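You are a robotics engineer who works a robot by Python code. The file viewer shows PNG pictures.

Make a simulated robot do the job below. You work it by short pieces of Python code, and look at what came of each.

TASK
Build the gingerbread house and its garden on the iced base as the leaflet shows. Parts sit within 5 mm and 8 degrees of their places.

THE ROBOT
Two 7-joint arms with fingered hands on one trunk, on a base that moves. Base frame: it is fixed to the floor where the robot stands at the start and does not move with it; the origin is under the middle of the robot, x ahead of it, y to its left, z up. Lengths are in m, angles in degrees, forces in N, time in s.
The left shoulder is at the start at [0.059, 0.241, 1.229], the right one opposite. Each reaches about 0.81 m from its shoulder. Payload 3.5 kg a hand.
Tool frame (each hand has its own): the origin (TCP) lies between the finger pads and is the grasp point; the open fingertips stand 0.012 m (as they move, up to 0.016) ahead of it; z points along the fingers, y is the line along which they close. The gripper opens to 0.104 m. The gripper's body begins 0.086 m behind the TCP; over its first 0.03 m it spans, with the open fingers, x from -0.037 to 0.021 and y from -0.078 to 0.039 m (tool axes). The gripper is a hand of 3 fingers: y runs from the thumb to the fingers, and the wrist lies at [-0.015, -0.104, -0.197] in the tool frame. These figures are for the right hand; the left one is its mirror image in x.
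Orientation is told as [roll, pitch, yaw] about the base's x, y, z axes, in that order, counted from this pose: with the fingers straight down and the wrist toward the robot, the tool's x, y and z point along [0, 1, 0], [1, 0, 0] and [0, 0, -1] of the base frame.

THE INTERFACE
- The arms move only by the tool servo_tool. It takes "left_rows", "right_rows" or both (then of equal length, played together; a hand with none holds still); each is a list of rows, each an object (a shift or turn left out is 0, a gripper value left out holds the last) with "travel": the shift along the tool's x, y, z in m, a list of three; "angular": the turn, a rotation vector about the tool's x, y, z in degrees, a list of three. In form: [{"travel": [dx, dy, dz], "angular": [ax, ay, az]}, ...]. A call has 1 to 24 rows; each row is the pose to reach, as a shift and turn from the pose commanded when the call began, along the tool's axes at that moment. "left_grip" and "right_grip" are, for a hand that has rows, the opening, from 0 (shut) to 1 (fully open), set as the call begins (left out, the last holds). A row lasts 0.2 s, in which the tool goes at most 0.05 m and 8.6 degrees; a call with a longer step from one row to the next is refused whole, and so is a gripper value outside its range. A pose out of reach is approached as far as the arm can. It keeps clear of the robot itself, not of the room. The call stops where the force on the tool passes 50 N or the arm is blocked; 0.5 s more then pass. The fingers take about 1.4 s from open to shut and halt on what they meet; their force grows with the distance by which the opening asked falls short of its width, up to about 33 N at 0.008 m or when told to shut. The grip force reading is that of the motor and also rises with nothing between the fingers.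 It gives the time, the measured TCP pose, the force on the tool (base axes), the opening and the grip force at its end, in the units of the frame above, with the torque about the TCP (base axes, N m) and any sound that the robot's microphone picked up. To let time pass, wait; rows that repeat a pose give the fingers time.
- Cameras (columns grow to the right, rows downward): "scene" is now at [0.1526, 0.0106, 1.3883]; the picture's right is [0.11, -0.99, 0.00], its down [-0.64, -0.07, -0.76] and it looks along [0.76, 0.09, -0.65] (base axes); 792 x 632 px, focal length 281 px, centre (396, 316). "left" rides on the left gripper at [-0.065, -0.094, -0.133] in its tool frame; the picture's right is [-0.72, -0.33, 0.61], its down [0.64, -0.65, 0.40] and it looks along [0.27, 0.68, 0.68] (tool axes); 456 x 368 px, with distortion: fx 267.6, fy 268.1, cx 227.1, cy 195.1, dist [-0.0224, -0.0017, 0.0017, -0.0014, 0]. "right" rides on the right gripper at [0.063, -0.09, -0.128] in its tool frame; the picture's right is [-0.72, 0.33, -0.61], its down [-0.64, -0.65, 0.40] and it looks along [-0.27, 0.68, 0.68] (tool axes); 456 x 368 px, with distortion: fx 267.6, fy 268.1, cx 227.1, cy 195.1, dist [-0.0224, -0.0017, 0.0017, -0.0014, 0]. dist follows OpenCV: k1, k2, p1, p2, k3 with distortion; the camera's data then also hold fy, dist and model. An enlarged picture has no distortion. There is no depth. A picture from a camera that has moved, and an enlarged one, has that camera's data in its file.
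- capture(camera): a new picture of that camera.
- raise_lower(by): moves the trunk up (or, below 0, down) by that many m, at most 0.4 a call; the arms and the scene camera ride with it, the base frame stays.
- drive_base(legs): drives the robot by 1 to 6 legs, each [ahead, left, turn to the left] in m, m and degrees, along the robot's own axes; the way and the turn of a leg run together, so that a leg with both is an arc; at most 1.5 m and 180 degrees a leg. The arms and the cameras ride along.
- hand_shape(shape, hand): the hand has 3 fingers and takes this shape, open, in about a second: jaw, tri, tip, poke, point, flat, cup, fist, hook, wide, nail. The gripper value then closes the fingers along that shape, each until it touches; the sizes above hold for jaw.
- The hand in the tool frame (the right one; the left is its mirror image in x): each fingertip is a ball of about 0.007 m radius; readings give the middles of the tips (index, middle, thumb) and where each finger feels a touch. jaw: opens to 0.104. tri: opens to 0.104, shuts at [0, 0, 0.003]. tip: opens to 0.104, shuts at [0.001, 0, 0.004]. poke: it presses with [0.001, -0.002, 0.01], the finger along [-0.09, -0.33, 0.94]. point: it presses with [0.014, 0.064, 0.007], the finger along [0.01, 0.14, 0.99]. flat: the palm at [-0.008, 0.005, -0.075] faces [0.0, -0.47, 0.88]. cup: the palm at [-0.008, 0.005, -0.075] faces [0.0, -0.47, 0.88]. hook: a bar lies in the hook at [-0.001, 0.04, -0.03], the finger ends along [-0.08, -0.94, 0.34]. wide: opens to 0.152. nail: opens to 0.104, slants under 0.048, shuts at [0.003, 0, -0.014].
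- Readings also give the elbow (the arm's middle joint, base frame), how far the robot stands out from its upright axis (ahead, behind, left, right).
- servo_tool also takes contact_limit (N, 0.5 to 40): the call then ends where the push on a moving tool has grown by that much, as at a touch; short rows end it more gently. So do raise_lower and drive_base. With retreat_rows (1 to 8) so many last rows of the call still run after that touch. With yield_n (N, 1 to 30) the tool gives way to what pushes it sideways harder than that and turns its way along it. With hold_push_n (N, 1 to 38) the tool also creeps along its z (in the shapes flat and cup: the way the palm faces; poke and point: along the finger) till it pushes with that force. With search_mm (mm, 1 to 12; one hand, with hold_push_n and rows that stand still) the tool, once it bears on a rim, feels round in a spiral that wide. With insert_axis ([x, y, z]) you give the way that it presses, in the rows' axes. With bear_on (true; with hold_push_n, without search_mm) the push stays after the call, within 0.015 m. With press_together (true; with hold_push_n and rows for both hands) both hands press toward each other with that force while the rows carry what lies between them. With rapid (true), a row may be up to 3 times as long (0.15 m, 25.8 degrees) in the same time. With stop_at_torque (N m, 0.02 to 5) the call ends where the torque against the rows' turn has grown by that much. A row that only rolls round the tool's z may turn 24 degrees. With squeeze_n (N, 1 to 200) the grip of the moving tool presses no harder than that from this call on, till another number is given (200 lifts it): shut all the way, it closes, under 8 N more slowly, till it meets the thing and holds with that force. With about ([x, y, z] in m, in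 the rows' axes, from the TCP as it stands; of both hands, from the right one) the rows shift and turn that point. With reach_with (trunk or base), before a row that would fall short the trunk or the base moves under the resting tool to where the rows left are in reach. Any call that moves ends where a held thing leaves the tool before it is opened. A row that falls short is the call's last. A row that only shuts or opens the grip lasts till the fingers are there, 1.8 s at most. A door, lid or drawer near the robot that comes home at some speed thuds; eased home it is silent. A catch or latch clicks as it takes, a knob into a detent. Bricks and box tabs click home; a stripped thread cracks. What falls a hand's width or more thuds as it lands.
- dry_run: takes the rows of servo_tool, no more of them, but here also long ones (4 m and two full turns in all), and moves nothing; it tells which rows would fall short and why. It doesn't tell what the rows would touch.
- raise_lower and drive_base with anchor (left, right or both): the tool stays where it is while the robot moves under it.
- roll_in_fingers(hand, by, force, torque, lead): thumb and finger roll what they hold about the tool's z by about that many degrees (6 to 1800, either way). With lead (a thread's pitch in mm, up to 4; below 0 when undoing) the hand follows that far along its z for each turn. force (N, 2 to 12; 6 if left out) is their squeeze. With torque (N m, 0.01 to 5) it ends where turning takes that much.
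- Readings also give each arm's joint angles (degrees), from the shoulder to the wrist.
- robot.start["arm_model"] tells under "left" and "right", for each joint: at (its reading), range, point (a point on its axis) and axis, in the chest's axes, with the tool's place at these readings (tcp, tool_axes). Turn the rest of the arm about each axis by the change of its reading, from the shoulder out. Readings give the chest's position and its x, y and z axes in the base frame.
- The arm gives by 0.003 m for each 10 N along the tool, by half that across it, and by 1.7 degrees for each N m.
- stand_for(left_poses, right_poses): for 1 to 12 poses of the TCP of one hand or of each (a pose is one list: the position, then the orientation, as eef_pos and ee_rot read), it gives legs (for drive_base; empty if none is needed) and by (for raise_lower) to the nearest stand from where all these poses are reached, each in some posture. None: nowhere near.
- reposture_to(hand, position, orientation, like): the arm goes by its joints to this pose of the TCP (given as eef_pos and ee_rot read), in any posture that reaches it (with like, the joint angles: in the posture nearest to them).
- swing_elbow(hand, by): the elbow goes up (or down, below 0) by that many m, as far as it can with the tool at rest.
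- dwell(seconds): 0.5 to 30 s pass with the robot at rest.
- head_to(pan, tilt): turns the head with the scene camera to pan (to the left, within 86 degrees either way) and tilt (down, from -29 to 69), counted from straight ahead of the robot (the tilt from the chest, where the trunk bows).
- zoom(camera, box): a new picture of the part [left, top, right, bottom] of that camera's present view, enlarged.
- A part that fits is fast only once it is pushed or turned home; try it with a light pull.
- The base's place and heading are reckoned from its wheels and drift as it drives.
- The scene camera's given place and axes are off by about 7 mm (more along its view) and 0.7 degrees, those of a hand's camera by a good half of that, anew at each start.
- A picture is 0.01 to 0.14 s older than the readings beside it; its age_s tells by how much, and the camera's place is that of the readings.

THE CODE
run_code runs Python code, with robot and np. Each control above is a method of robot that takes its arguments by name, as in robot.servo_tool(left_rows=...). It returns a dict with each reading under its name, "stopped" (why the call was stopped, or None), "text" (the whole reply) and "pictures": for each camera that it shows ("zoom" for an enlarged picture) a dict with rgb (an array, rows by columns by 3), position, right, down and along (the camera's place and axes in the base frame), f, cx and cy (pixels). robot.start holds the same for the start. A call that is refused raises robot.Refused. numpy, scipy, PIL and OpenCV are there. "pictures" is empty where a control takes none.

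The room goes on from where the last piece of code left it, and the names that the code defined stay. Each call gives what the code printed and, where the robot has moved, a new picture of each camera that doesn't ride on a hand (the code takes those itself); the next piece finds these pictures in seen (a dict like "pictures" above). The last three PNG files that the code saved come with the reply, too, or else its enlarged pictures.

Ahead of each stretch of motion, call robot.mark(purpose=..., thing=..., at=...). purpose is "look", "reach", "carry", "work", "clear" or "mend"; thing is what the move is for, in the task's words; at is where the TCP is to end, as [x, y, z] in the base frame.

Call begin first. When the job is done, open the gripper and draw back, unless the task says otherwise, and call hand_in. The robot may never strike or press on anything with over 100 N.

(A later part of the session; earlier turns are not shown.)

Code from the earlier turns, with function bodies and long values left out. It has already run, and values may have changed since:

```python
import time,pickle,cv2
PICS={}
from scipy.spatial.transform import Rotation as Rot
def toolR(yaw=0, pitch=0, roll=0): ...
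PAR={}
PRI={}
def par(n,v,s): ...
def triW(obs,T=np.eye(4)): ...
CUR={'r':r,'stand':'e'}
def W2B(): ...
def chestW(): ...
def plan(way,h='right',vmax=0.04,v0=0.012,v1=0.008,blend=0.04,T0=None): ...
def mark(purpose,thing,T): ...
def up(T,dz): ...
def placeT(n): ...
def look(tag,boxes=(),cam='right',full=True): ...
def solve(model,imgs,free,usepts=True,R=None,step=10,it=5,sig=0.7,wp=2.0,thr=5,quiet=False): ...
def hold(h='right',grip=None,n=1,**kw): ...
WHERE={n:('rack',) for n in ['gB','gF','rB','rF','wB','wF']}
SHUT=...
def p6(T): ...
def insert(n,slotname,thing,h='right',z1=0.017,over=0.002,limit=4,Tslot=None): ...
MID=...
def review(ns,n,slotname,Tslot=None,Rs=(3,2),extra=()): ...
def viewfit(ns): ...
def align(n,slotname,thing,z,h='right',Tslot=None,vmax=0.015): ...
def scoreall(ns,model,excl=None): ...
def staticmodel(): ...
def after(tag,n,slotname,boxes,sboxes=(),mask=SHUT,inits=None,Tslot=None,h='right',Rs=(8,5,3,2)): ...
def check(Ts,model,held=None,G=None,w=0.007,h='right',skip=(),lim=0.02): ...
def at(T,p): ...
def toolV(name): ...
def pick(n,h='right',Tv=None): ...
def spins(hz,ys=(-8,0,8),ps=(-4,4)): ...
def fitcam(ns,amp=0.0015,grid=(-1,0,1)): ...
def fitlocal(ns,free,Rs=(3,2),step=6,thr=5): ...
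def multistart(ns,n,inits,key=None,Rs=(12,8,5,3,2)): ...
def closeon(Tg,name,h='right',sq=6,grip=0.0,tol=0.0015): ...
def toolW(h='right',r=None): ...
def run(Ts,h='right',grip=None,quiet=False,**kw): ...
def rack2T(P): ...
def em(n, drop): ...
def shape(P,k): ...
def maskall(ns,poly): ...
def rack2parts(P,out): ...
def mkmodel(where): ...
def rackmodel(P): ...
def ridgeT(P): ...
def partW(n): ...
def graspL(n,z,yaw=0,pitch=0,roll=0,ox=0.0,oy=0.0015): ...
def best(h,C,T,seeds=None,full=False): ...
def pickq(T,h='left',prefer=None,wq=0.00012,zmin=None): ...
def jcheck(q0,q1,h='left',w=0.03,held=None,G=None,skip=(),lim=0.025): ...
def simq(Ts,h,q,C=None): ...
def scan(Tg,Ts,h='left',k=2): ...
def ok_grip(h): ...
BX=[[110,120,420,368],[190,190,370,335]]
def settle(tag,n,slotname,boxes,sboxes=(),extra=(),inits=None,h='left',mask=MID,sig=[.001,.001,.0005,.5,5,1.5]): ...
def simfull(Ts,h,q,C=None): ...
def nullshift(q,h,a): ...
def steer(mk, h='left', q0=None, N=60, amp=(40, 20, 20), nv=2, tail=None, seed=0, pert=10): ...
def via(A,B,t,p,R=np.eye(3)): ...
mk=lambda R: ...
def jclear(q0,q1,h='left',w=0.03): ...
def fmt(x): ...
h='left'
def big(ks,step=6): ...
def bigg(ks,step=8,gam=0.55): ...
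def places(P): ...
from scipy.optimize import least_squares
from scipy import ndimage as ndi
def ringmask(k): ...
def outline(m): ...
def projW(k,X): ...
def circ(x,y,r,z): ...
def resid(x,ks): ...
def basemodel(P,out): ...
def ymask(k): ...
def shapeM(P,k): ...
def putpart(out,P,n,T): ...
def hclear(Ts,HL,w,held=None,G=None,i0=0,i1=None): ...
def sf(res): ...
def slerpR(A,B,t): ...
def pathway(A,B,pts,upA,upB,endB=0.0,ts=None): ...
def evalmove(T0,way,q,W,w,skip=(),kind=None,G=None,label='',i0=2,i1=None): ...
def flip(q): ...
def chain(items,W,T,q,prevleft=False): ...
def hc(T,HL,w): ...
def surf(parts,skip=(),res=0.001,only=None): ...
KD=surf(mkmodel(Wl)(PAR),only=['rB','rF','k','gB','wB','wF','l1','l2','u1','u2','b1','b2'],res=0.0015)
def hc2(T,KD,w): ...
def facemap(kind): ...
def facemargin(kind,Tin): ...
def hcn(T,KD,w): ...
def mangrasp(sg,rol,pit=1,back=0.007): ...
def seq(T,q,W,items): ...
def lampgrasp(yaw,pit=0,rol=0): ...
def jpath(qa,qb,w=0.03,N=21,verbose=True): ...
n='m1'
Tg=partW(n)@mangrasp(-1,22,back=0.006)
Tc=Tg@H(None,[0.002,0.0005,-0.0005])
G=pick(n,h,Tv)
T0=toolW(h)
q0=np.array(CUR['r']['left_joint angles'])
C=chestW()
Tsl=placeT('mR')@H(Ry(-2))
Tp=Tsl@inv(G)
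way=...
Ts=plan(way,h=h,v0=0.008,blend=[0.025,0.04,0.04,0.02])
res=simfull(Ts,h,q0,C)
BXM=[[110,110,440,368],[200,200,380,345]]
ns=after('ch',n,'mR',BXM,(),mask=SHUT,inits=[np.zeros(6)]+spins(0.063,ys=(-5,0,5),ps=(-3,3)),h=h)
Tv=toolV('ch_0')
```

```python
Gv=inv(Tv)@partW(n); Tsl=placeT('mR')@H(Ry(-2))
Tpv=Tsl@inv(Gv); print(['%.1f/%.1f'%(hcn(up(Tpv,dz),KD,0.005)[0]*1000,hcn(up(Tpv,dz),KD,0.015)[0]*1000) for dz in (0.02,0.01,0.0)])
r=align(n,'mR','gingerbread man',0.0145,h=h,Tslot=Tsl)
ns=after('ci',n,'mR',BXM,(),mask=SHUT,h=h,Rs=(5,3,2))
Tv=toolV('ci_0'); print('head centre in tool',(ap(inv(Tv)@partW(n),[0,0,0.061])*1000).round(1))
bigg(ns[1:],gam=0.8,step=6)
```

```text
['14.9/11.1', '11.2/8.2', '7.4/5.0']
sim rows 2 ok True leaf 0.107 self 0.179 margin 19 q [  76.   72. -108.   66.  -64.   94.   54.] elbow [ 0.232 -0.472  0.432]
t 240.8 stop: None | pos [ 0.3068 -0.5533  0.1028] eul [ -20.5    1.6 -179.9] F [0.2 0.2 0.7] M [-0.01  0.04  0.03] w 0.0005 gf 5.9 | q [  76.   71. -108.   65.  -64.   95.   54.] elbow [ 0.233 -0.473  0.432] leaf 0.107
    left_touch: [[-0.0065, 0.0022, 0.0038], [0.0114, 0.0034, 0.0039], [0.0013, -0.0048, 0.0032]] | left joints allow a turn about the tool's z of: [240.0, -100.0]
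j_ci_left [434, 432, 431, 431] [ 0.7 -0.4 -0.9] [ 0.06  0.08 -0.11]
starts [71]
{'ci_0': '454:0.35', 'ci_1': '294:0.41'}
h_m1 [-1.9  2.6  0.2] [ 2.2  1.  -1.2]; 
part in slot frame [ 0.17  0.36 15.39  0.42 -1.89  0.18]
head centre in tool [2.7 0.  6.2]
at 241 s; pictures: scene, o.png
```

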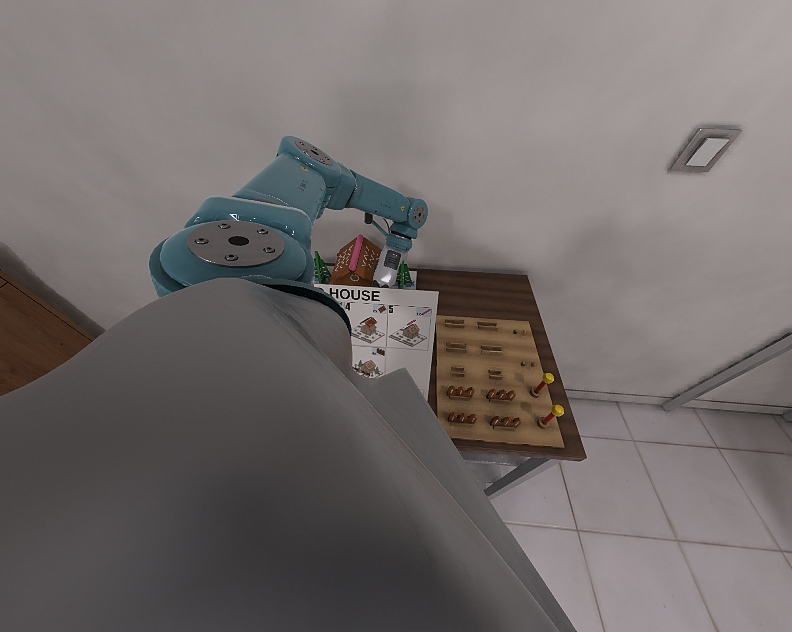

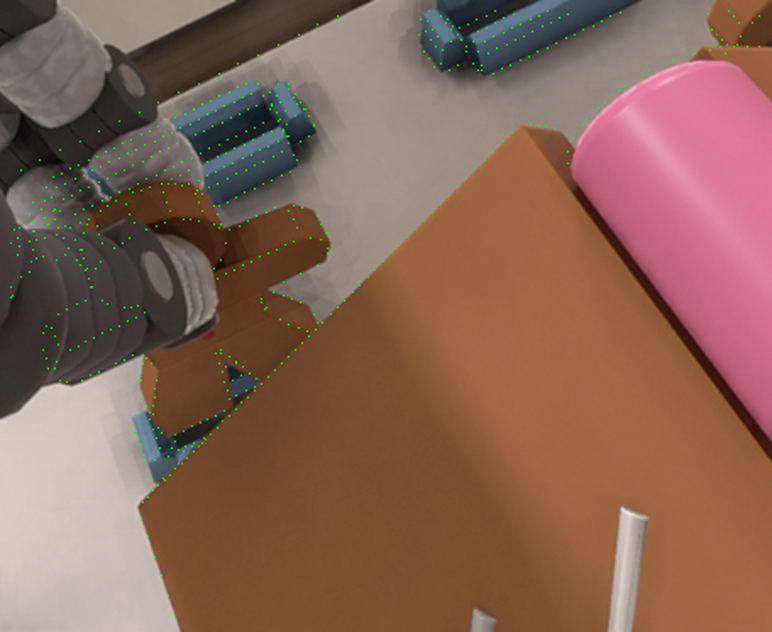

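```python
r=insert(n,'mR','gingerbread man',h=h,z1=0.012,over=0.001,limit=3,Tslot=Tsl)
zz=p6(inv(Tsl)@partW(n))[2]; Fz=(inv(W2B())[:3,:3]@r['left_force'])[2]
zarm=(toolW(h)[2,3]-0.1028)*1000+15.39; print('foot height',zarm,'Fz',Fz)
if zarm<1.5:
    mark('clear','gingerbread man',toolW(h)); r=hold(h,grip=0.15)
    ns=settle('cj',n,'mR',BXM,(),h=h,mask=SHUT); bigg(ns[1:],gam=0.8,step=6)
    print('thumb-roof',hcn(toolV('cj_0'),KD,0.016))
```

```text
sim rows 4 ok True leaf 0.100 self 0.178 margin 21 q [  74.   70. -108.   63.  -64.   92.   52.] elbow [ 0.232 -0.479  0.424]
t 242.4 stop: stopped in row 4 (left hand): the force on the tool changed by as much as was asked; the commanded pose now lies on the row's line, as far along as the tool got | pos [ 0.3066 -0.5535  0.0869] eul [ -20.1    1.7 -180. ] F [-0.2 -0.   1.2] M [-0.02  0.04  0.  ] w 0.0004 gf 5.9 | q [  74.   70. -108.   63.  -64.   93.   52.] elbow [ 0.232 -0.478  0.425] leaf 0.101
    left_touch: [[-0.0056, 0.0028, 0.0043], [0.012, 0.0026, 0.0033], [0.0001, -0.005, 0.0031]] | left joints allow a turn about the tool's z of: [240.0, -100.0] | stopped in row 4 (left hand): the force on the tool changed by as much as was asked; the commanded pose now lies on the row's line, as far along as the tool got
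by arm: part in slot frame [ 0.06 -0.4  -0.47 -0.03  0.05  0.07]
foot height -0.5100000000000247 Fz 1.2
t 243.7 stop: None | pos [ 0.3066 -0.5535  0.0869] eul [ -20.1    1.7 -180. ] F [-0.2  0.2  0.8] M [-0.02 -0.    0.01] w 0.0159 gf 0.0 | q [  74.   70. -108.   63.  -64.   93.   52.] elbow [ 0.232 -0.478  0.425] leaf 0.101
    left joints allow a turn about the tool's z of: [240.0, -100.0]
[[-0.0055, 0.0152, 0.0052], [0.0109, 0.0146, 0.0041], [-0.0001, -0.0166, 0.0025]]
j_cj_left [384, 379, 374, 366] [ 0.9 -0.7 -0.7] [ 0.1   0.09 -0.17]
starts [10, 5, 4]
{'cj_0': '413:0.31', 'cj_1': '171:0.51'}
q_m1 [ 0.1  0.2 -0. ] [-0.1 -0.1 -0.1]; 
thumb-roof (np.float64(0.0037652612033317236), np.str_('rF'), np.int64(44))
at 244 s; pictures: scene, o.png
```

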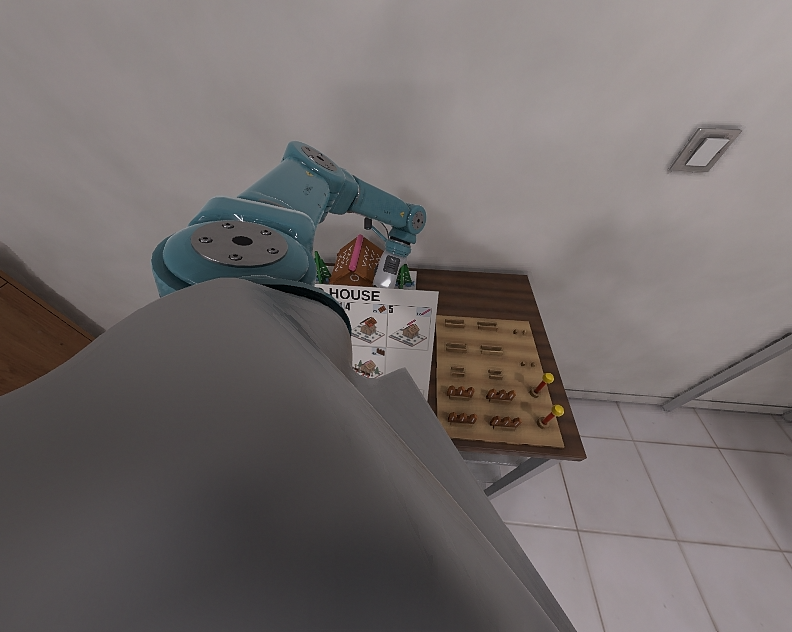

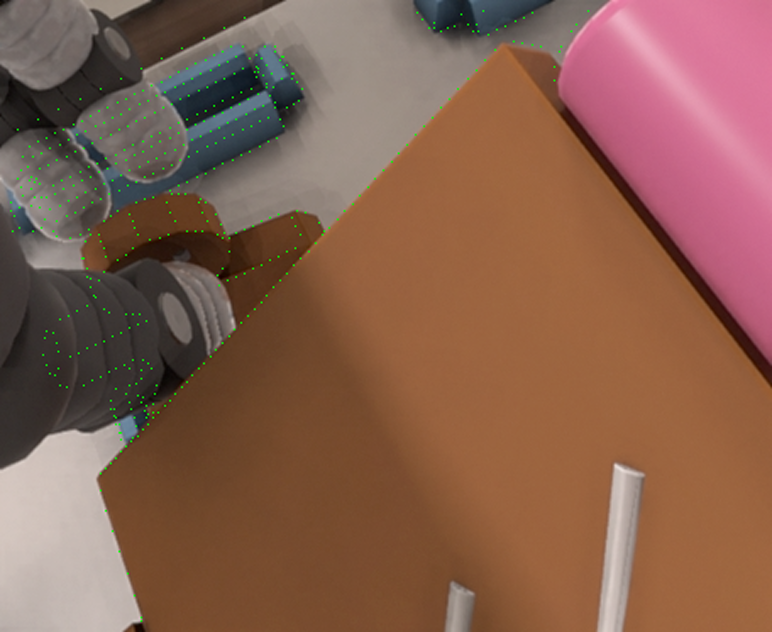

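```python
T0=toolW(h); q0=np.array(CUR['r']['left_joint angles']); C=chestW()
for items in ([('l1','lL',lampgrasp(-155),-10),('l2','lR',lampgrasp(-160),-5)],[('l2','lL',lampgrasp(-160),-15),('l1','lR',lampgrasp(-160),-10)]):
    A_=seq(T0,q0,WHERE,items); print()
    W_=A_[2]; _=chain([('f1','fL2',2,-15),('f2','fL1',2,0),('f3','fR1',2,-20),('f4','fR2',2,0)],W_,A_[0],A_[1]); print()
```

```text
reach l1 16 q[77, 34, -98, 69, -57, 56, 100] cl59 mg15 st6 s6 56 hand -2 rF@0
  carry l1lL 22 q[70, 86, -126, 41, -33, 91, 9] cl69 mg15 st11 s6 57 hand 34 l2@0 part 16 m2@16
reach l2 22 q[82, 31, -108, 79, -56, 48, 105] cl65 mg18 st12 s6 48 hand 13 l1@0
  carry l2lR 17 q[77, 70, -109, 54, -44, 85, 43] cl77 mg24 st6 s6 49 hand 35 gB@16 part 46 f2@3

reach f1 14 q[76, 43, -113, 82, -54, 68, 84] cl19 mg25 st9 s6 68 hand 8 l2@0
  carry f1fL2 22 q[87, 91, -141, 74, -59, 78, 29] cl24 mg6 st12 s6 69 hand 12 sfL2@21 part 46 leaf@2
reach f2 22 q[79, 37, -114, 74, -46, 59, 73] cl39 mg9 st9 s6 59 hand 11 f4@21
  carry f2fL1 21 q[92, 92, -141, 77, -52, 74, 23] cl49 mg6 st8 s6 59 hand 7 m2@20 part 50 m1@14
reach f3 21 q[81, 36, -123, 87, -48, 61, 91] cl23 mg9 st12 s6 61 hand 12 f2@0
  carry f3fR1 19 q[83, 68, -132, 72, -52, 80, 51] cl28 mg13 st14 s6 61 hand 7 m1@18 part 47 leaf@4
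reach f4 19 q[82, 34, -120, 84, -46, 48, 80] cl42 mg15 st9 s6 48 hand 12 f3@0
  carry f4fR2 17 q[84, 70, -128, 75, -44, 71, 40] cl51 mg19 st8 s6 48 hand 13 sfR2@16 part 78 m1@12

reach l2 18 q[77, 32, -100, 79, -62, 52, 108] cl55 mg15 st6 s6 52 hand -2 rF@0
  carry l2lL 24 q[70, 86, -122, 44, -42, 91, 5] cl66 mg13 st10 s6 52 hand 36 k@17 part 14 m2@18
reach l1 21 q[80, 32, -104, 66, -51, 58, 93] cl66 mg17 st11 s6 58 hand 14 l2@0
  carry l1lR 16 q[76, 69, -108, 53, -47, 87, 40] cl77 mg21 st7 s6 59 hand 36 gB@15 part 58 f2@2

reach f1 14 q[75, 44, -111, 82, -55, 69, 85] cl17 mg23 st9 s6 69 hand 8 l1@0
  carry f1fL2 22 q[84, 91, -138, 74, -59, 77, 29] cl24 mg9 st12 s6 69 hand 12 sfL2@21 part 46 leaf@2
reach f2 22 q[78, 37, -112, 74, -48, 59, 73] cl36 mg12 st9 s6 59 hand 11 f4@21
  carry f2fL1 21 q[89, 92, -138, 77, -51, 74, 23] cl47 mg9 st7 s6 60 hand 7 m2@20 part 50 m1@14
reach f3 21 q[80, 36, -121, 87, -50, 62, 93] cl20 mg12 st12 s6 62 hand 12 f2@0
  carry f3fR1 19 q[82, 69, -129, 72, -53, 81, 52] cl28 mg12 st14 s6 62 hand 7 m1@18 part 47 leaf@4
reach f4 19 q[81, 34, -118, 84, -49, 49, 82] cl38 mg18 st9 s6 49 hand 12 f3@0
  carry f4fR2 17 q[82, 71, -125, 75, -45, 72, 41] cl48 mg22 st8 s6 50 hand 13 sfR2@16 part 78 m1@12
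at 244 s; pictures: none, as the robot has not moved
```

```python
n='l1'; Tg=partW(n)@lampgrasp(-158); Tc=Tg@H(None,[0.002,-0.0005,-0.0003])
T1=H(None,[-0.006,-0.004,0.042])@T0
Ts1=plan([up(T0,0.022),T1],h=h,v0=0.008,v1=0.02,blend=0.01); print([ '%.1f'%(hcn(T,KD,0.017)[0]*1000) for T in Ts1],'open at end %.1f'%(hcn(T1,KD,0.042)[0]*1000))
way=[via(T1,Tc,0.15,[0.285,-0.63,0.16]),via(T1,Tc,0.5,[0.26,-0.79,0.165]),up(Tc,0.055),Tc]
Ts=plan(way,h=h,T0=T1,v0=0.02,blend=[0.04,0.04,0.03]); res=simfull(Ts1+Ts,h,q0,C); print(len(Ts),sf(res))
check(Ts,mkmodel(WHERE),w=0.042,h=h,lim=0.02)
assert res[1]>0.035 and res[2]>5
mark('clear','gingerbread man',T1); r=run(Ts1,h,quiet=True)
mark('reach','lamp',Tg); r=run(Ts,h,grip=0.4)
ns=look('ck',BX,cam='left',full=False); maskall(ns,MID); ns+=look('cks',[[470,335,590,430]],cam='scene',full=False)
fitcam(ns); print('tool vs target',p6(inv(Tg)@toolV('ck_0'))); viewfit(ns)
```

```text
['7.2', '12.8', '23.0'] open at end 12.7
15 q[76, 33, -98, 66, -57, 59, 97] cl57 mg17 st5 s6 59
near: 13 h12l1 | 14 h9l1
t 248.1 stop: None | pos [ 0.0983 -0.949   0.0976] eul [  -0.     0.  -159.4] F [-0.1  0.2 -0.7] M [0.   0.01 0.  ] w 0.0413 gf 0.2 | q [ 75.  33. -95.  66. -59.  60.  97.] elbow [ 0.189 -0.664  0.393] leaf 0.056
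    left joints allow a turn about the tool's z of: [50.0, -40.0]
j_ck_left [135, 122, 82, 81] [ 1.1  0.9 -1.2] [-0.04  0.11  0.07]
j_cks_scene [300] [ 0.   0.1 -0.1] [ 0.01  0.07 -0.03]
tool vs target [ 1.04 -2.17 -0.87  0.24 -0.01  0.41]
at 248 s; pictures: scene, o.png
```

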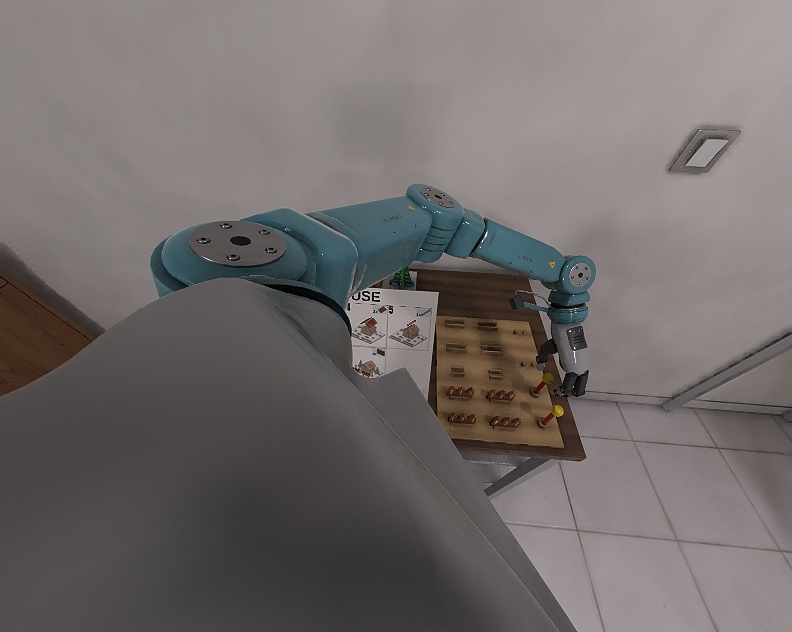

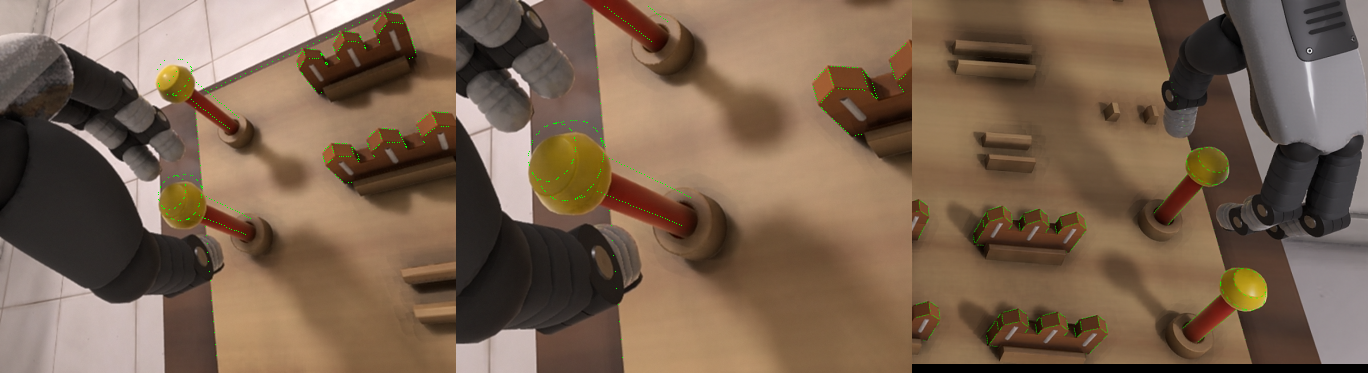

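```python
fitcam(ns[:2],amp=0.0015,grid=(-3,-2,-1,0,1,2,3)); print('tool vs target',p6(inv(Tg)@toolV('ck_0'))); bigg(ns[:2],gam=0.9,step=5)
```

```text
j_ck_left [135, 134, 133, 133] [ 1.1  0.9 -1.2] [-0.04  0.11  0.07]
tool vs target [ 1.04 -2.17 -0.87  0.24 -0.01  0.41]
at 248 s; pictures: o.png
```

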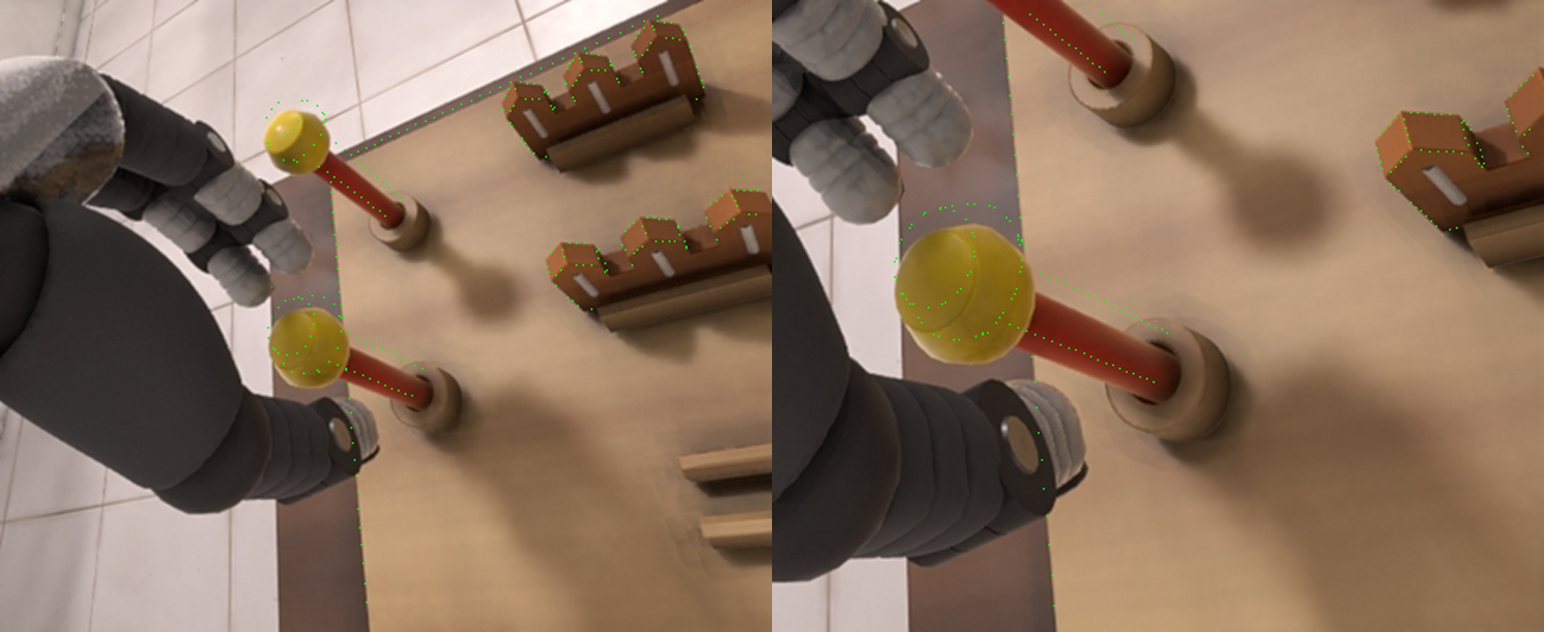

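```python
allp=mkmodel(WHERE)(PAR); sub=[q for q in allp if q[0] in('l1','l2','rack2')]; print({q[0] for q in allp})
sm=lambda P: sub
j='j_ck_left'; res=[]; PRI[j][1][:]=[.003]*3+[.2]*3
for a in (-2,0,2):
    for b in (-5,-3,-1,1,3,5):
        PAR[j]=np.r_[a*1e-3,b*1e-3,0,0,0,0.]
        for R in (6,4,3,2): solve(sm,ns[:2],[j],R=R,step=5,it=3,quiet=True,usepts=False)
        res.append((scoreall(ns[:2],sm),PAR[j].copy()))
res.sort(key=lambda x:-x[0]); print([(int(s),(x[:3]*1000).round(1).tolist()) for s,x in res[:6]]); PAR[j]=res[0][1]
for R in (3,2): solve(staticmodel(),ns[:2],[j],R=R,step=5,it=3,quiet=True,usepts=False)
print(PAR[j],scoreall(ns[:2],staticmodel()))
print('tool vs target',p6(inv(Tg)@toolV('ck_0'))); bigg(ns[:2],gam=0.9,step=5)
```

```text
{'sfR1', 'f3', 'leaf', 'u2', 'swR', 'slR', 'rack2', 'sfL2', 'b2', 'sgB', 'smL', 'gF', 'l2', 'm1', 'l1', 'rF', 'stL', 'k', 'slL', 'rB', 'hold', 'f2', 'wF', 'stR', 'sgF', 'sfR2', 'f4', 'wB', 'gB', 'base', 'b1', 'm2', 'f1', 'swL', 'smR', 'sfL1', 'u1'}
[(62, [1.6, -2.4, -2.9]), (62, [1.6, -2.4, -2.9]), (62, [1.6, -2.4, -2.9]), (62, [1.6, -2.4, -2.9]), (62, [1.6, -2.4, -2.9]), (61, [1.5, -2.4, -2.8])]
[ 0.0013 -0.0028 -0.006  -0.1287  0.1616  0.3241] 75.91987391684096
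tool vs target [-2.53 -3.36 -5.51  0.4   0.17  0.55]
at 248 s; pictures: o.png
```

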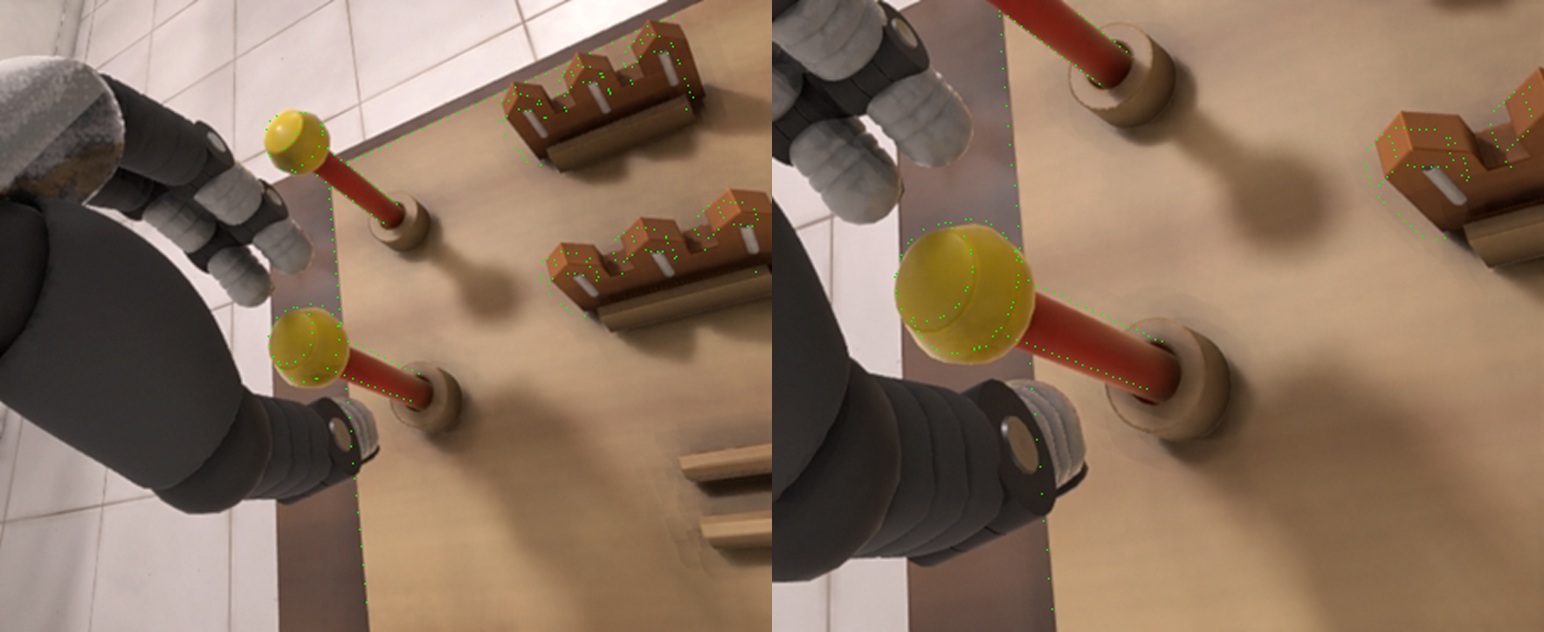

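```python
PRI[j][1][:]=[.001]*3+[.15]*3; PAR[j]=np.r_[0.0011,0.0009,-0.0012,-0.04,0.11,0.07]
subf=[q for q in allp if q[0] in('f2','f4','f1','f3')]
for R in (3,2): solve(lambda P: subf,ns[:2],[j],R=R,step=4,it=3,quiet=True,usepts=False)
print(PAR[j].round(4))
def blobs(k):
    im=PICS[k]['rgb'].astype(float); m=(im[...,1]-im[...,2]>45)&(im[...,1]>0.72*im[...,0])&(im[...,2]<0.5*im[...,1])
    m=ndi.binary_fill_holes(ndi.binary_closing(m,iterations=2)); l,nn=ndi.label(m); out=[]
    for i in range(1,nn+1):
        if (l==i).sum()>300:
            c=outline(l==i); e=cv2.fitEllipse(cv2.convexHull(c.astype(np.float32))) ; out.append((e[0],np.sqrt((l==i).sum()/np.pi)))
    return out
for k in ('ck_0','ck_1','cks_0','bzl_0'): print(k,[(np.round(c,1).tolist(),round(r_,1)) for c,r_ in blobs(k)])
R2T=rack2T(PAR)
b0=blobs('ck_0'); bs=blobs('cks_0')
print('l1',triW([('ck_0',b0[1][0]),('cks_0',bs[0][0])],R2T),PAR['p_l1'][:3]); print('l2',triW([('ck_0',b0[0][0]),('cks_0',bs[1][0])],R2T),PAR['p_l2'][:3])
bigg(['cks_0'],gam=0.9,step=4)
```

```text
[ 0.001   0.0011 -0.0011 -0.0199  0.1523  0.0375]
ck_0 [([175.1, 83.3], np.float64(17.4)), ([182.5, 204.6], np.float64(22.3))]
ck_1 [([113.4, 172.2], np.float64(38.7))]
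cks_0 [([511.6, 288.1], np.float64(33.9)), ([575.3, 500.7], np.float64(39.0))]
bzl_0 [([380.1, 114.8], np.float64(49.0)), ([466.2, 406.8], np.float64(54.0))]
l1 (array([-0.0514, -0.0957,  0.0738]), [0.2, 0.2]) [-0.0538 -0.0938 -0.    ]
l2 (array([-0.1218, -0.0958,  0.0742]), [0.2, 0.2]) [-0.1237 -0.0936 -0.    ]
at 248 s; pictures: o.png
```

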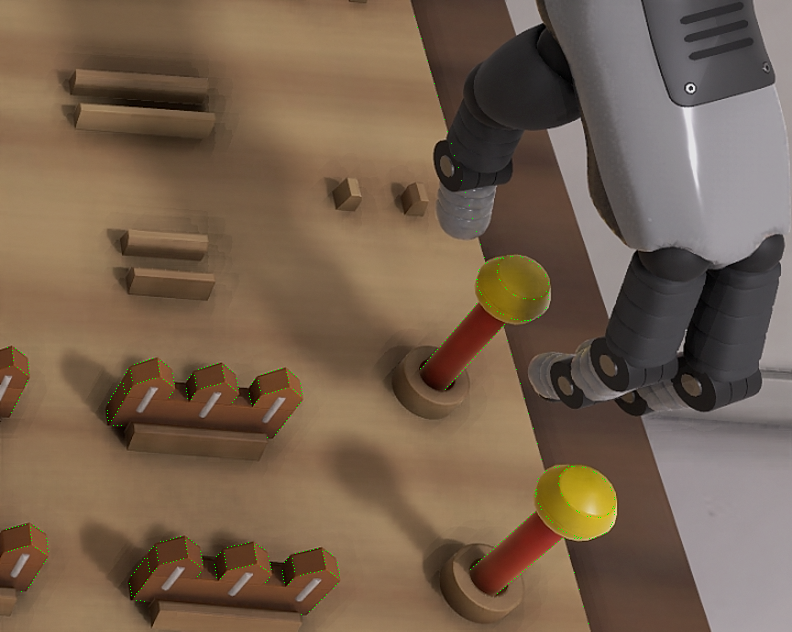

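```python
par('p_l1',[-0.0514,-0.0957,0,0,0,0],[.002,.002,.0002,.3,.3,.1]); par('p_l2',[-0.1218,-0.0958,0,0,0,0],[.002,.002,.0002,.3,.3,.1])
par('lp',[0.005,0.074,0.011,0.011,0.0071],[.0004,.001,.0004,.0003,.0003])
subl=lambda P:[q for q in mkmodel({k:WHERE[k] for k in('l1','l2','f1','f2','f3','f4')})(P) if q[0] in('l1','l2','f1','f2','f3','f4')]
for R in (4,3,2): solve(subl,ns+['bzl_0'],['p_l1','p_l2','lp',j,'j_cks_scene','j_bzl_scene'],R=R,step=4,it=3,quiet=R!=2,usepts=False)
print(PAR['p_l1'].round(4),PAR['p_l2'].round(4),PAR['lp'].round(4),PAR[j].round(4))
def lampgrasp(yaw,pit=0,rol=0): return H(toolR(yaw,pit,rol),[0,0,PAR['lp'][1]-0.0005])@H(None,[-0.0015,0.0005,-0.0035])
Tg=partW(n)@lampgrasp(-158); print('tool vs target',p6(inv(Tg)@toolV('ck_0'))); bigg(ns[:2],gam=0.9,step=5)
```

```text
{'ck_0': '250:0.30', 'ck_1': '122:0.32', 'cks_0': '596:0.24', 'bzl_0': '489:0.37'}
[-0.051  -0.0962 -0.      0.0539 -0.2294  0.0002] [-0.1218 -0.0963  0.     -0.1699  0.1163  0.0013] [0.0048 0.0735 0.0113 0.011  0.0071] [ 0.001   0.0011 -0.0011 -0.0081  0.151   0.0346]
tool vs target [-2.18 -0.35 -4.18 -0.02 -0.11  0.43]
at 248 s; pictures: o.png
```

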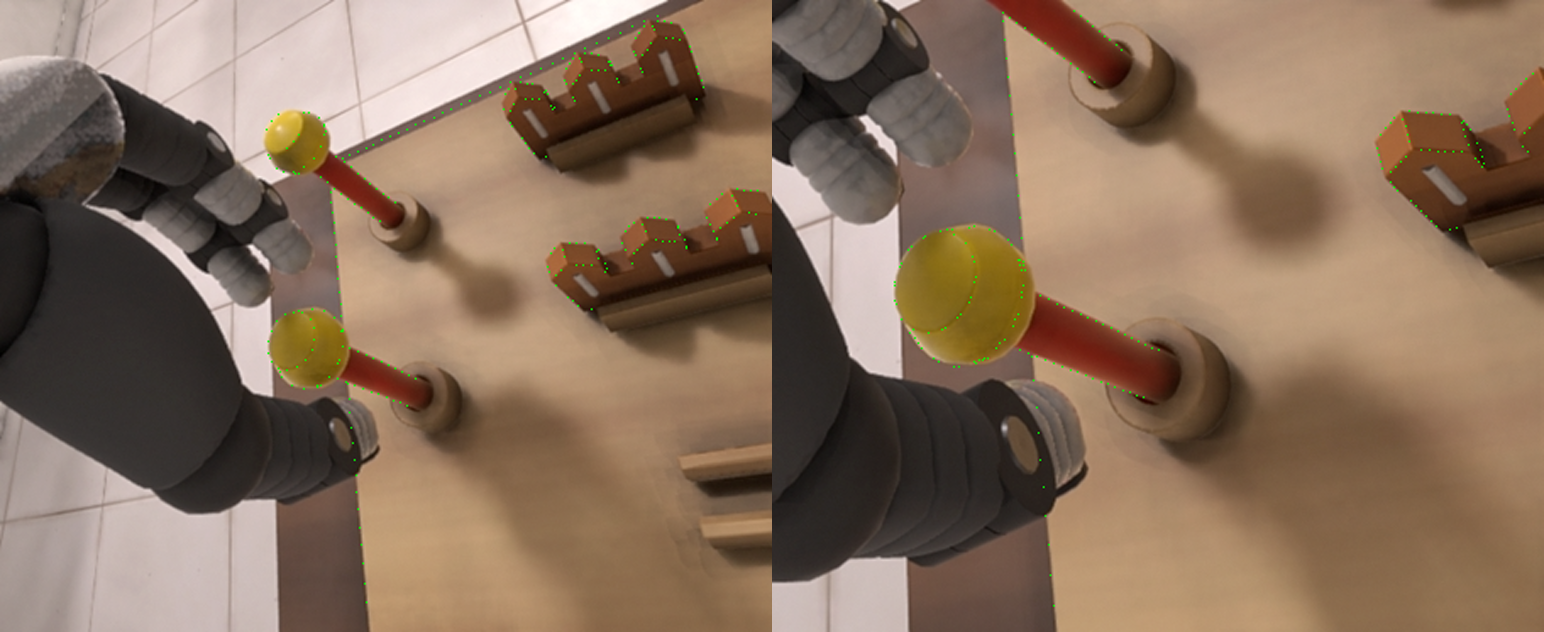

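```python
mark('reach','lamp',Tg)
Tv=closeon(Tg,'ck_0',h=h,sq=6,tol=0.0008)
ns=look('cl',BX,cam='left',full=False); maskall(ns,SHUT); ns+=look('cls',[[470,335,590,430]],cam='scene',full=False); fitcam(ns); fitlocal(ns,[]); Tv=toolV('cl_0'); print('tool vs target',p6(inv(Tg)@Tv))
G=pick(n,h,Tv); print(p6(G), ok_grip(h)); viewfit(ns)
T0=toolW(h); q0=np.array(CUR['r']['left_joint angles']); C=chestW()
TslL=placeT('lL')@H(Rz(-7)); Tp=TslL@inv(G)
way=[up(T0,0.06),via(T0,Tp,0.4,[0.26,-0.79,0.185]),via(T0,Tp,0.7,[0.275,-0.56,0.195]),via(T0,Tp,0.9,[0.29,-0.41,0.195]),up(Tp,0.06),up(Tp,0.025)]
Ts=plan(way,h=h,v0=0.008,blend=[0.025,0.04,0.04,0.04,0.02]); res=simfull(Ts,h,q0,C); print(len(Ts),sf(res))
check(Ts,mkmodel(WHERE),held=shape(PAR,'l'),G=G,w=0.022,h=h,skip=[n],lim=0.03)
```

```text
t 250.1 stop: None | pos [ 0.098  -0.9505  0.0937] eul [   0.     0.  -159.4] F [-0.5 -0.2  0.2] M [-0.01  0.   -0.03] w 0.0156 gf 4.4 | q [ 75.  32. -95.  65. -59.  60.  96.] elbow [ 0.187 -0.666  0.39 ] leaf 0.052
    left_touch: [[-0.0045, 0.0088, 0.0029], [0.0074, 0.0081, 0.0042], [0.0011, -0.0107, 0.0023]] | left joints allow a turn about the tool's z of: [50.0, -40.0]
[[-0.0062, 0.0145, 0.0042], [0.011, 0.0123, 0.004], [-0.0001, -0.017, 0.0023]]
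j_cl_left [205, 201, 200, 200] [ 0.7 -1.  -1. ] [0.1  0.   0.02]
j_cls_scene [297] [ 0.   0.1 -0.4] [ 0.    0.05 -0.06]
{'cl_0': '177:0.27', 'cl_1': '92:0.34', 'cls_0': '375:0.22'}

tool vs target [-2.34  2.57 -1.47 -0.19  0.04  0.43]
[   3.75   -3.36   78.   -148.7   101.11    0.11] True
22 q[72, 91, -118, 47, -42, 93, 13] cl60 mg18 st13 s6 61
near: 0 p1hold | 1 p24hold | 16 p29m2 | 17 p24m2 | 20 p24slL | 21 p11slL
at 250 s; pictures: scene, o.png
```

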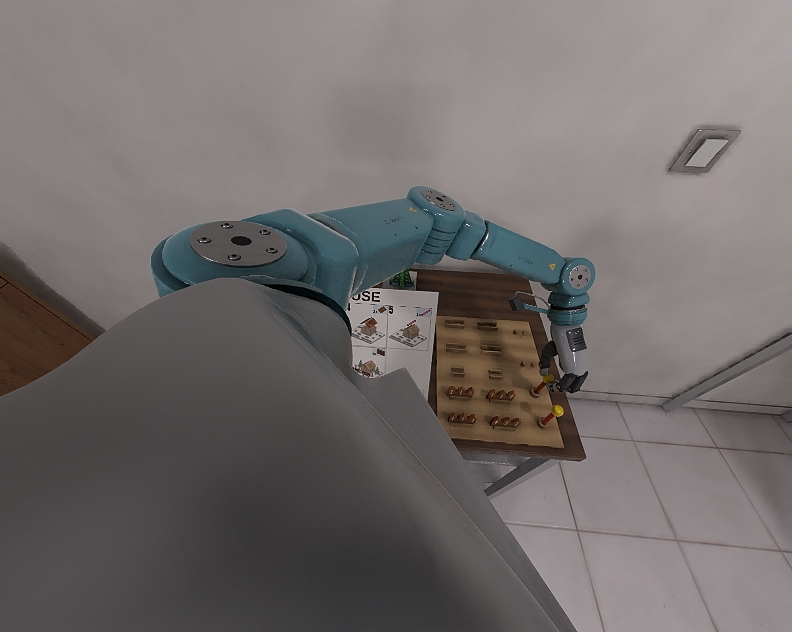

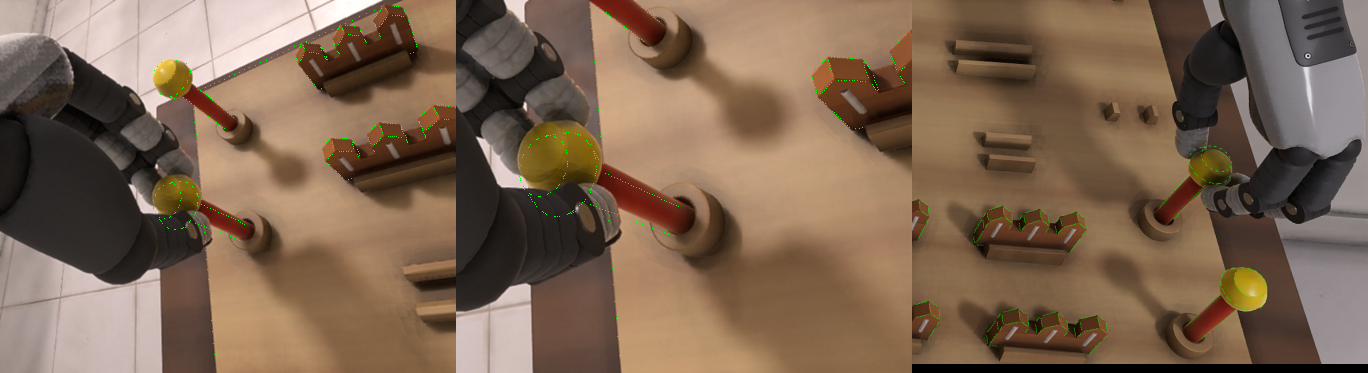

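```python
WHERE[n]=('rack2',); p_old=PAR['p_l1'].copy(); PRI['p_l1']=(p_old.copy(),np.array([.0005,.0005,.0002,4,4,.1]))
multistart(ns,n,[p_old+np.r_[0,0,0,a,b,0] for a in (-2,0,2) for b in (-3,0,3)],key='p_l1',Rs=(8,5,3,2)); fitlocal(ns,['p_l1'])
Tv=toolV('cl_0'); G=pick(n,h,Tv); print('head in tool',(ap(G,[0,0,0.0735])*1000).round(1)); viewfit(ns)
Tp=TslL@inv(G); ax=(Tv@G)[:3,2]
way=[H(None,ax*0.06)@T0,via(T0,Tp,0.4,[0.26,-0.79,0.185]),via(T0,Tp,0.7,[0.275,-0.56,0.195]),via(T0,Tp,0.9,[0.29,-0.41,0.195]),up(Tp,0.06),up(Tp,0.025)]
Ts=plan(way,h=h,v0=0.006,blend=[0.025,0.04,0.04,0.04,0.02]); res=simfull(Ts,h,q0,C); print(len(Ts),sf(res))
check(Ts,mkmodel(WHERE),held=shape(PAR,'l'),G=G,w=0.022,h=h,skip=[n],lim=0.03)
```

```text
starts [51, 51, 51, 51, 50]
{'cl_0': '178:0.26', 'cl_1': '92:0.32', 'cls_0': '385:0.21'}
p_l1 [-50.8 -96.1  -0. ] [ 1.2 -1.3  0. ]; 
head in tool [ 4.6 -1.6  4.5]
22 q[69, 89, -119, 42, -38, 95, 10] cl59 mg16 st14 s6 60
near: 0 h30l2 p-1hold | 1 p21hold | 16 p30m2 | 17 p24m2 | 20 p24slL | 21 p11slL
at 250 s; pictures: o.png
```

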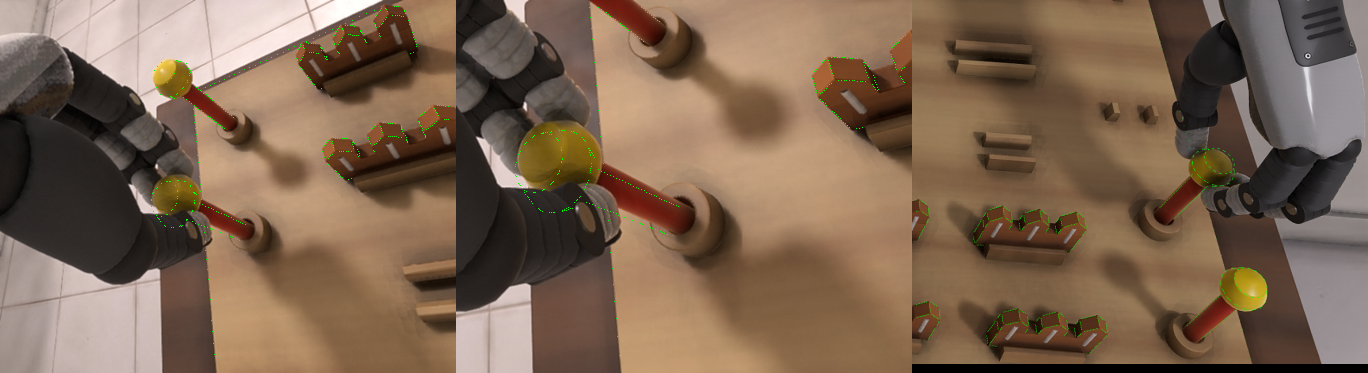

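```python
def headcentre(r):
    Pt=np.array(r['left_fingertips']); z=Pt[:,2].mean()
    s=least_squares(lambda x: np.linalg.norm(Pt[:,:2]-x[:2],axis=1)-x[2],[0,0,0.017]); return np.r_[s.x[:2],z],s.x[2]
hcT,rad=headcentre(CUR['r']); print(hcT.round(4),rad)
def axisT(foot,head,Rref=np.eye(3)):
    z=(head-foot)/np.linalg.norm(head-foot); v=np.cross(Rref[:,2],z); return H(Rot.from_rotvec(v).as_matrix()@Rref,foot)
PAR['p_l1']=p_old.copy(); WHERE[n]=('rack2',); Tl=partW(n); Tl2=axisT(Tl[:3,3],ap(Tv,hcT),Tl[:3,:3]); print('lean',p6(inv(Tl)@Tl2))
PAR['p_l1']=p_old+np.r_[0,0,0,p6(inv(Tl)@Tl2)[3:]]
bigg(['cl_1','cls_0'],gam=0.9,step=5)
G=pick(n,h,Tv); print('head in tool',(ap(G,[0,0,0.0735])*1000).round(1))
```

```text
[ 0.0006 -0.0005  0.0035] 0.016495672983259074
lean [ 0.    0.    0.   -1.54 -2.77  0.  ]
head in tool [ 0.7 -0.6  4.6]
at 250 s; pictures: o.png
```

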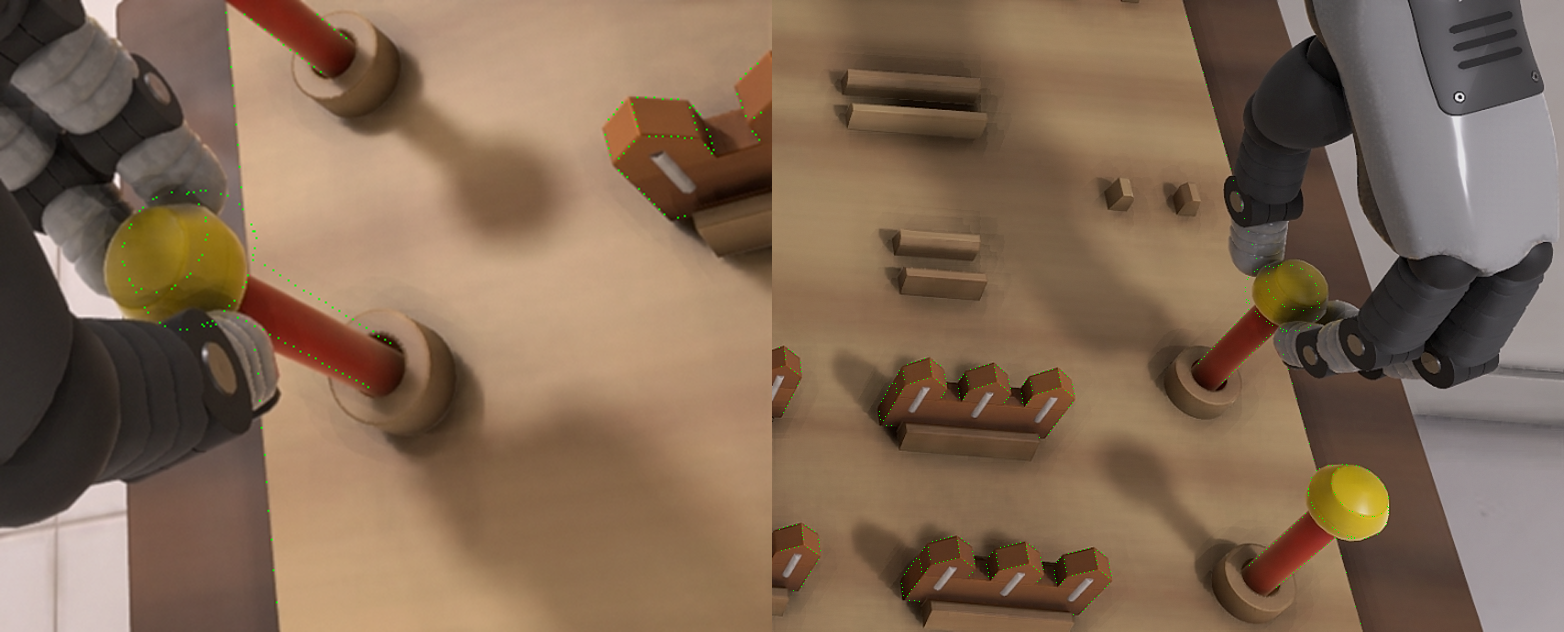

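```python
sc=632/PICS['cl_1']['rgb'].shape[0]
Xh,e=triW([('cl_1',(176/sc,270/sc)),('cls_0',(1290-772.5,295))]); print(e,'head in tool',(ap(inv(Tv),Xh)*1000).round(1))
PAR['p_l1']=p_old.copy(); WHERE[n]=('rack2',); Tl=partW(n); Tl2=axisT(Tl[:3,3],Xh,Tl[:3,:3]); print('lean',p6(inv(Tl)@Tl2),np.linalg.norm(Xh-Tl[:3,3]))
PAR['p_l1']=p_old+np.r_[0,0,0,p6(inv(Tl)@Tl2)[3:]]
G=pick(n,h,Tv); HCT=ap(G,[0,0,0.0735]); print('head in tool',(HCT*1000).round(1))
bigg(['cl_1'],gam=0.9,step=5)
Tp=TslL@inv(G); ax=(Tv@G)[:3,2]
way=[H(None,ax*0.06)@T0,via(T0,Tp,0.4,[0.26,-0.79,0.185]),via(T0,Tp,0.7,[0.275,-0.56,0.195]),via(T0,Tp,0.9,[0.29,-0.41,0.195]),up(Tp,0.06),up(Tp,0.025)]
Ts=plan(way,h=h,v0=0.006,blend=[0.025,0.04,0.04,0.04,0.02]); res=simfull(Ts,h,q0,C); print(len(Ts),sf(res))
check(Ts,mkmodel(WHERE),held=shape(PAR,'l'),G=G,w=0.022,h=h,skip=[n],lim=0.03)
```

```text
[0.4, 0.4] head in tool [ 3.7 -0.7  4.1]
lean [ 0.    0.    0.    0.64 -1.81 -0.  ] 0.07388729883656907
head in tool [ 3.7 -0.7  4.5]
22 q[68, 87, -119, 40, -37, 96, 9] cl59 mg15 st15 s6 60
near: 0 h30l2 p-1hold | 1 p21hold | 17 p24m2 | 20 p24slL | 21 p11slL
at 250 s; pictures: o.png
```

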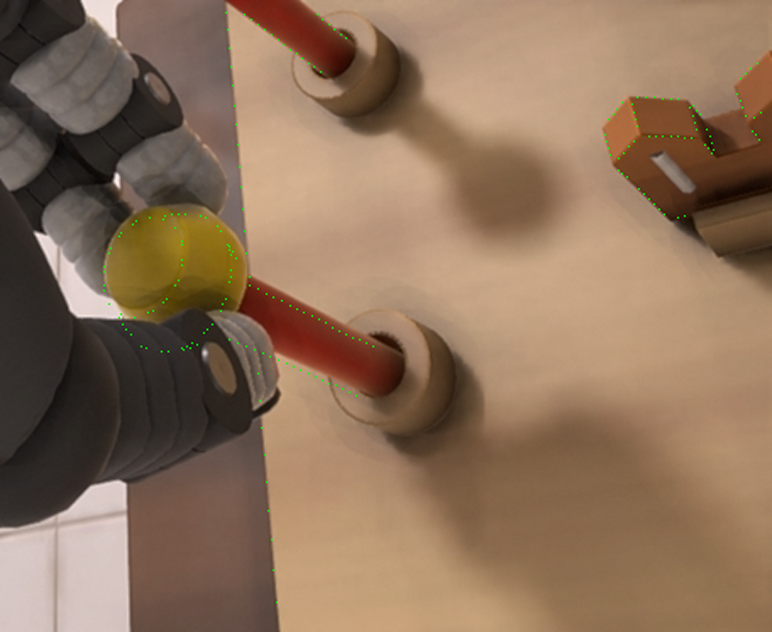

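```python
mark('carry','lamp',Tp); r=run(Ts,h)
WHERE[n]=('hand',toolW(h)@G); PRI['h_'+n][1][:]=[.006,.006,.003,6,6,.01]
print(ok_grip(h),r['left_fingertips'])
BXL=[[110,110,440,368],[190,190,370,335]]
THUMB=[[(150,300),(228,278),(232,262),(250,255),(275,262),(300,268),(328,268),(362,325),(385,372),(150,380)],[(235,205),(240,178),(298,124),(380,140),(470,155),(470,380),(385,372),(328,268),(305,262),(303,225),(280,215),(255,222)]]
ns=look('cm',BXL,cam=h,full=False); maskall(ns,SHUT); fitcam(ns); maskall(ns,THUMB)
multistart(ns,n,[np.zeros(6)]+[np.array([a*1e-3,b*1e-3,0,0,0,0]) for a in (-3,0,3) for b in (-3,0,3)],Rs=(8,5,3,2)); review(ns,n,'lL',TslL)
Tv=toolV('cm_0'); print('head in tool',(ap(inv(Tv)@partW(n),[0,0,0.0735])*1000).round(1))
bigg(ns,gam=0.8,step=5)
```

```text
t 254.9 stop: None | pos [ 0.3409 -0.368   0.1238] eul [   0.    -2.2 -166.6] F [-0.  -0.1 -0.5] M [ 0.   -0.02  0.03] w 0.0145 gf 3.9 | q [  68.   87. -119.   40.  -38.   97.    9.] elbow [ 0.206 -0.387  0.445] leaf 0.111
    left_touch: [[-0.0046, 0.0097, 0.0037], [0.007, 0.0067, 0.0031], [0.0002, -0.0111, 0.0022]] | left joints allow a turn about the tool's z of: [300.0, -310.0]
True [[-0.0062, 0.0145, 0.0042], [0.011, 0.0123, 0.004], [-0.0001, -0.017, 0.0023]]
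j_cm_left [349, 347, 344, 338] [ 1.3 -1.2 -0.9] [ 0.07  0.03 -0.07]
starts [54, 54, 54, 54, 54]
{'cm_0': '193:0.25', 'cm_1': '286:0.33'}
h_l1 [-3.8  2.6 -0.1] [0.3 0.8 0. ]; 
part in slot frame [-4.46  3.18 25.57  0.22  0.81  0.02]
head in tool [3.3 0.9 5. ]
at 255 s; pictures: scene, o.png
```

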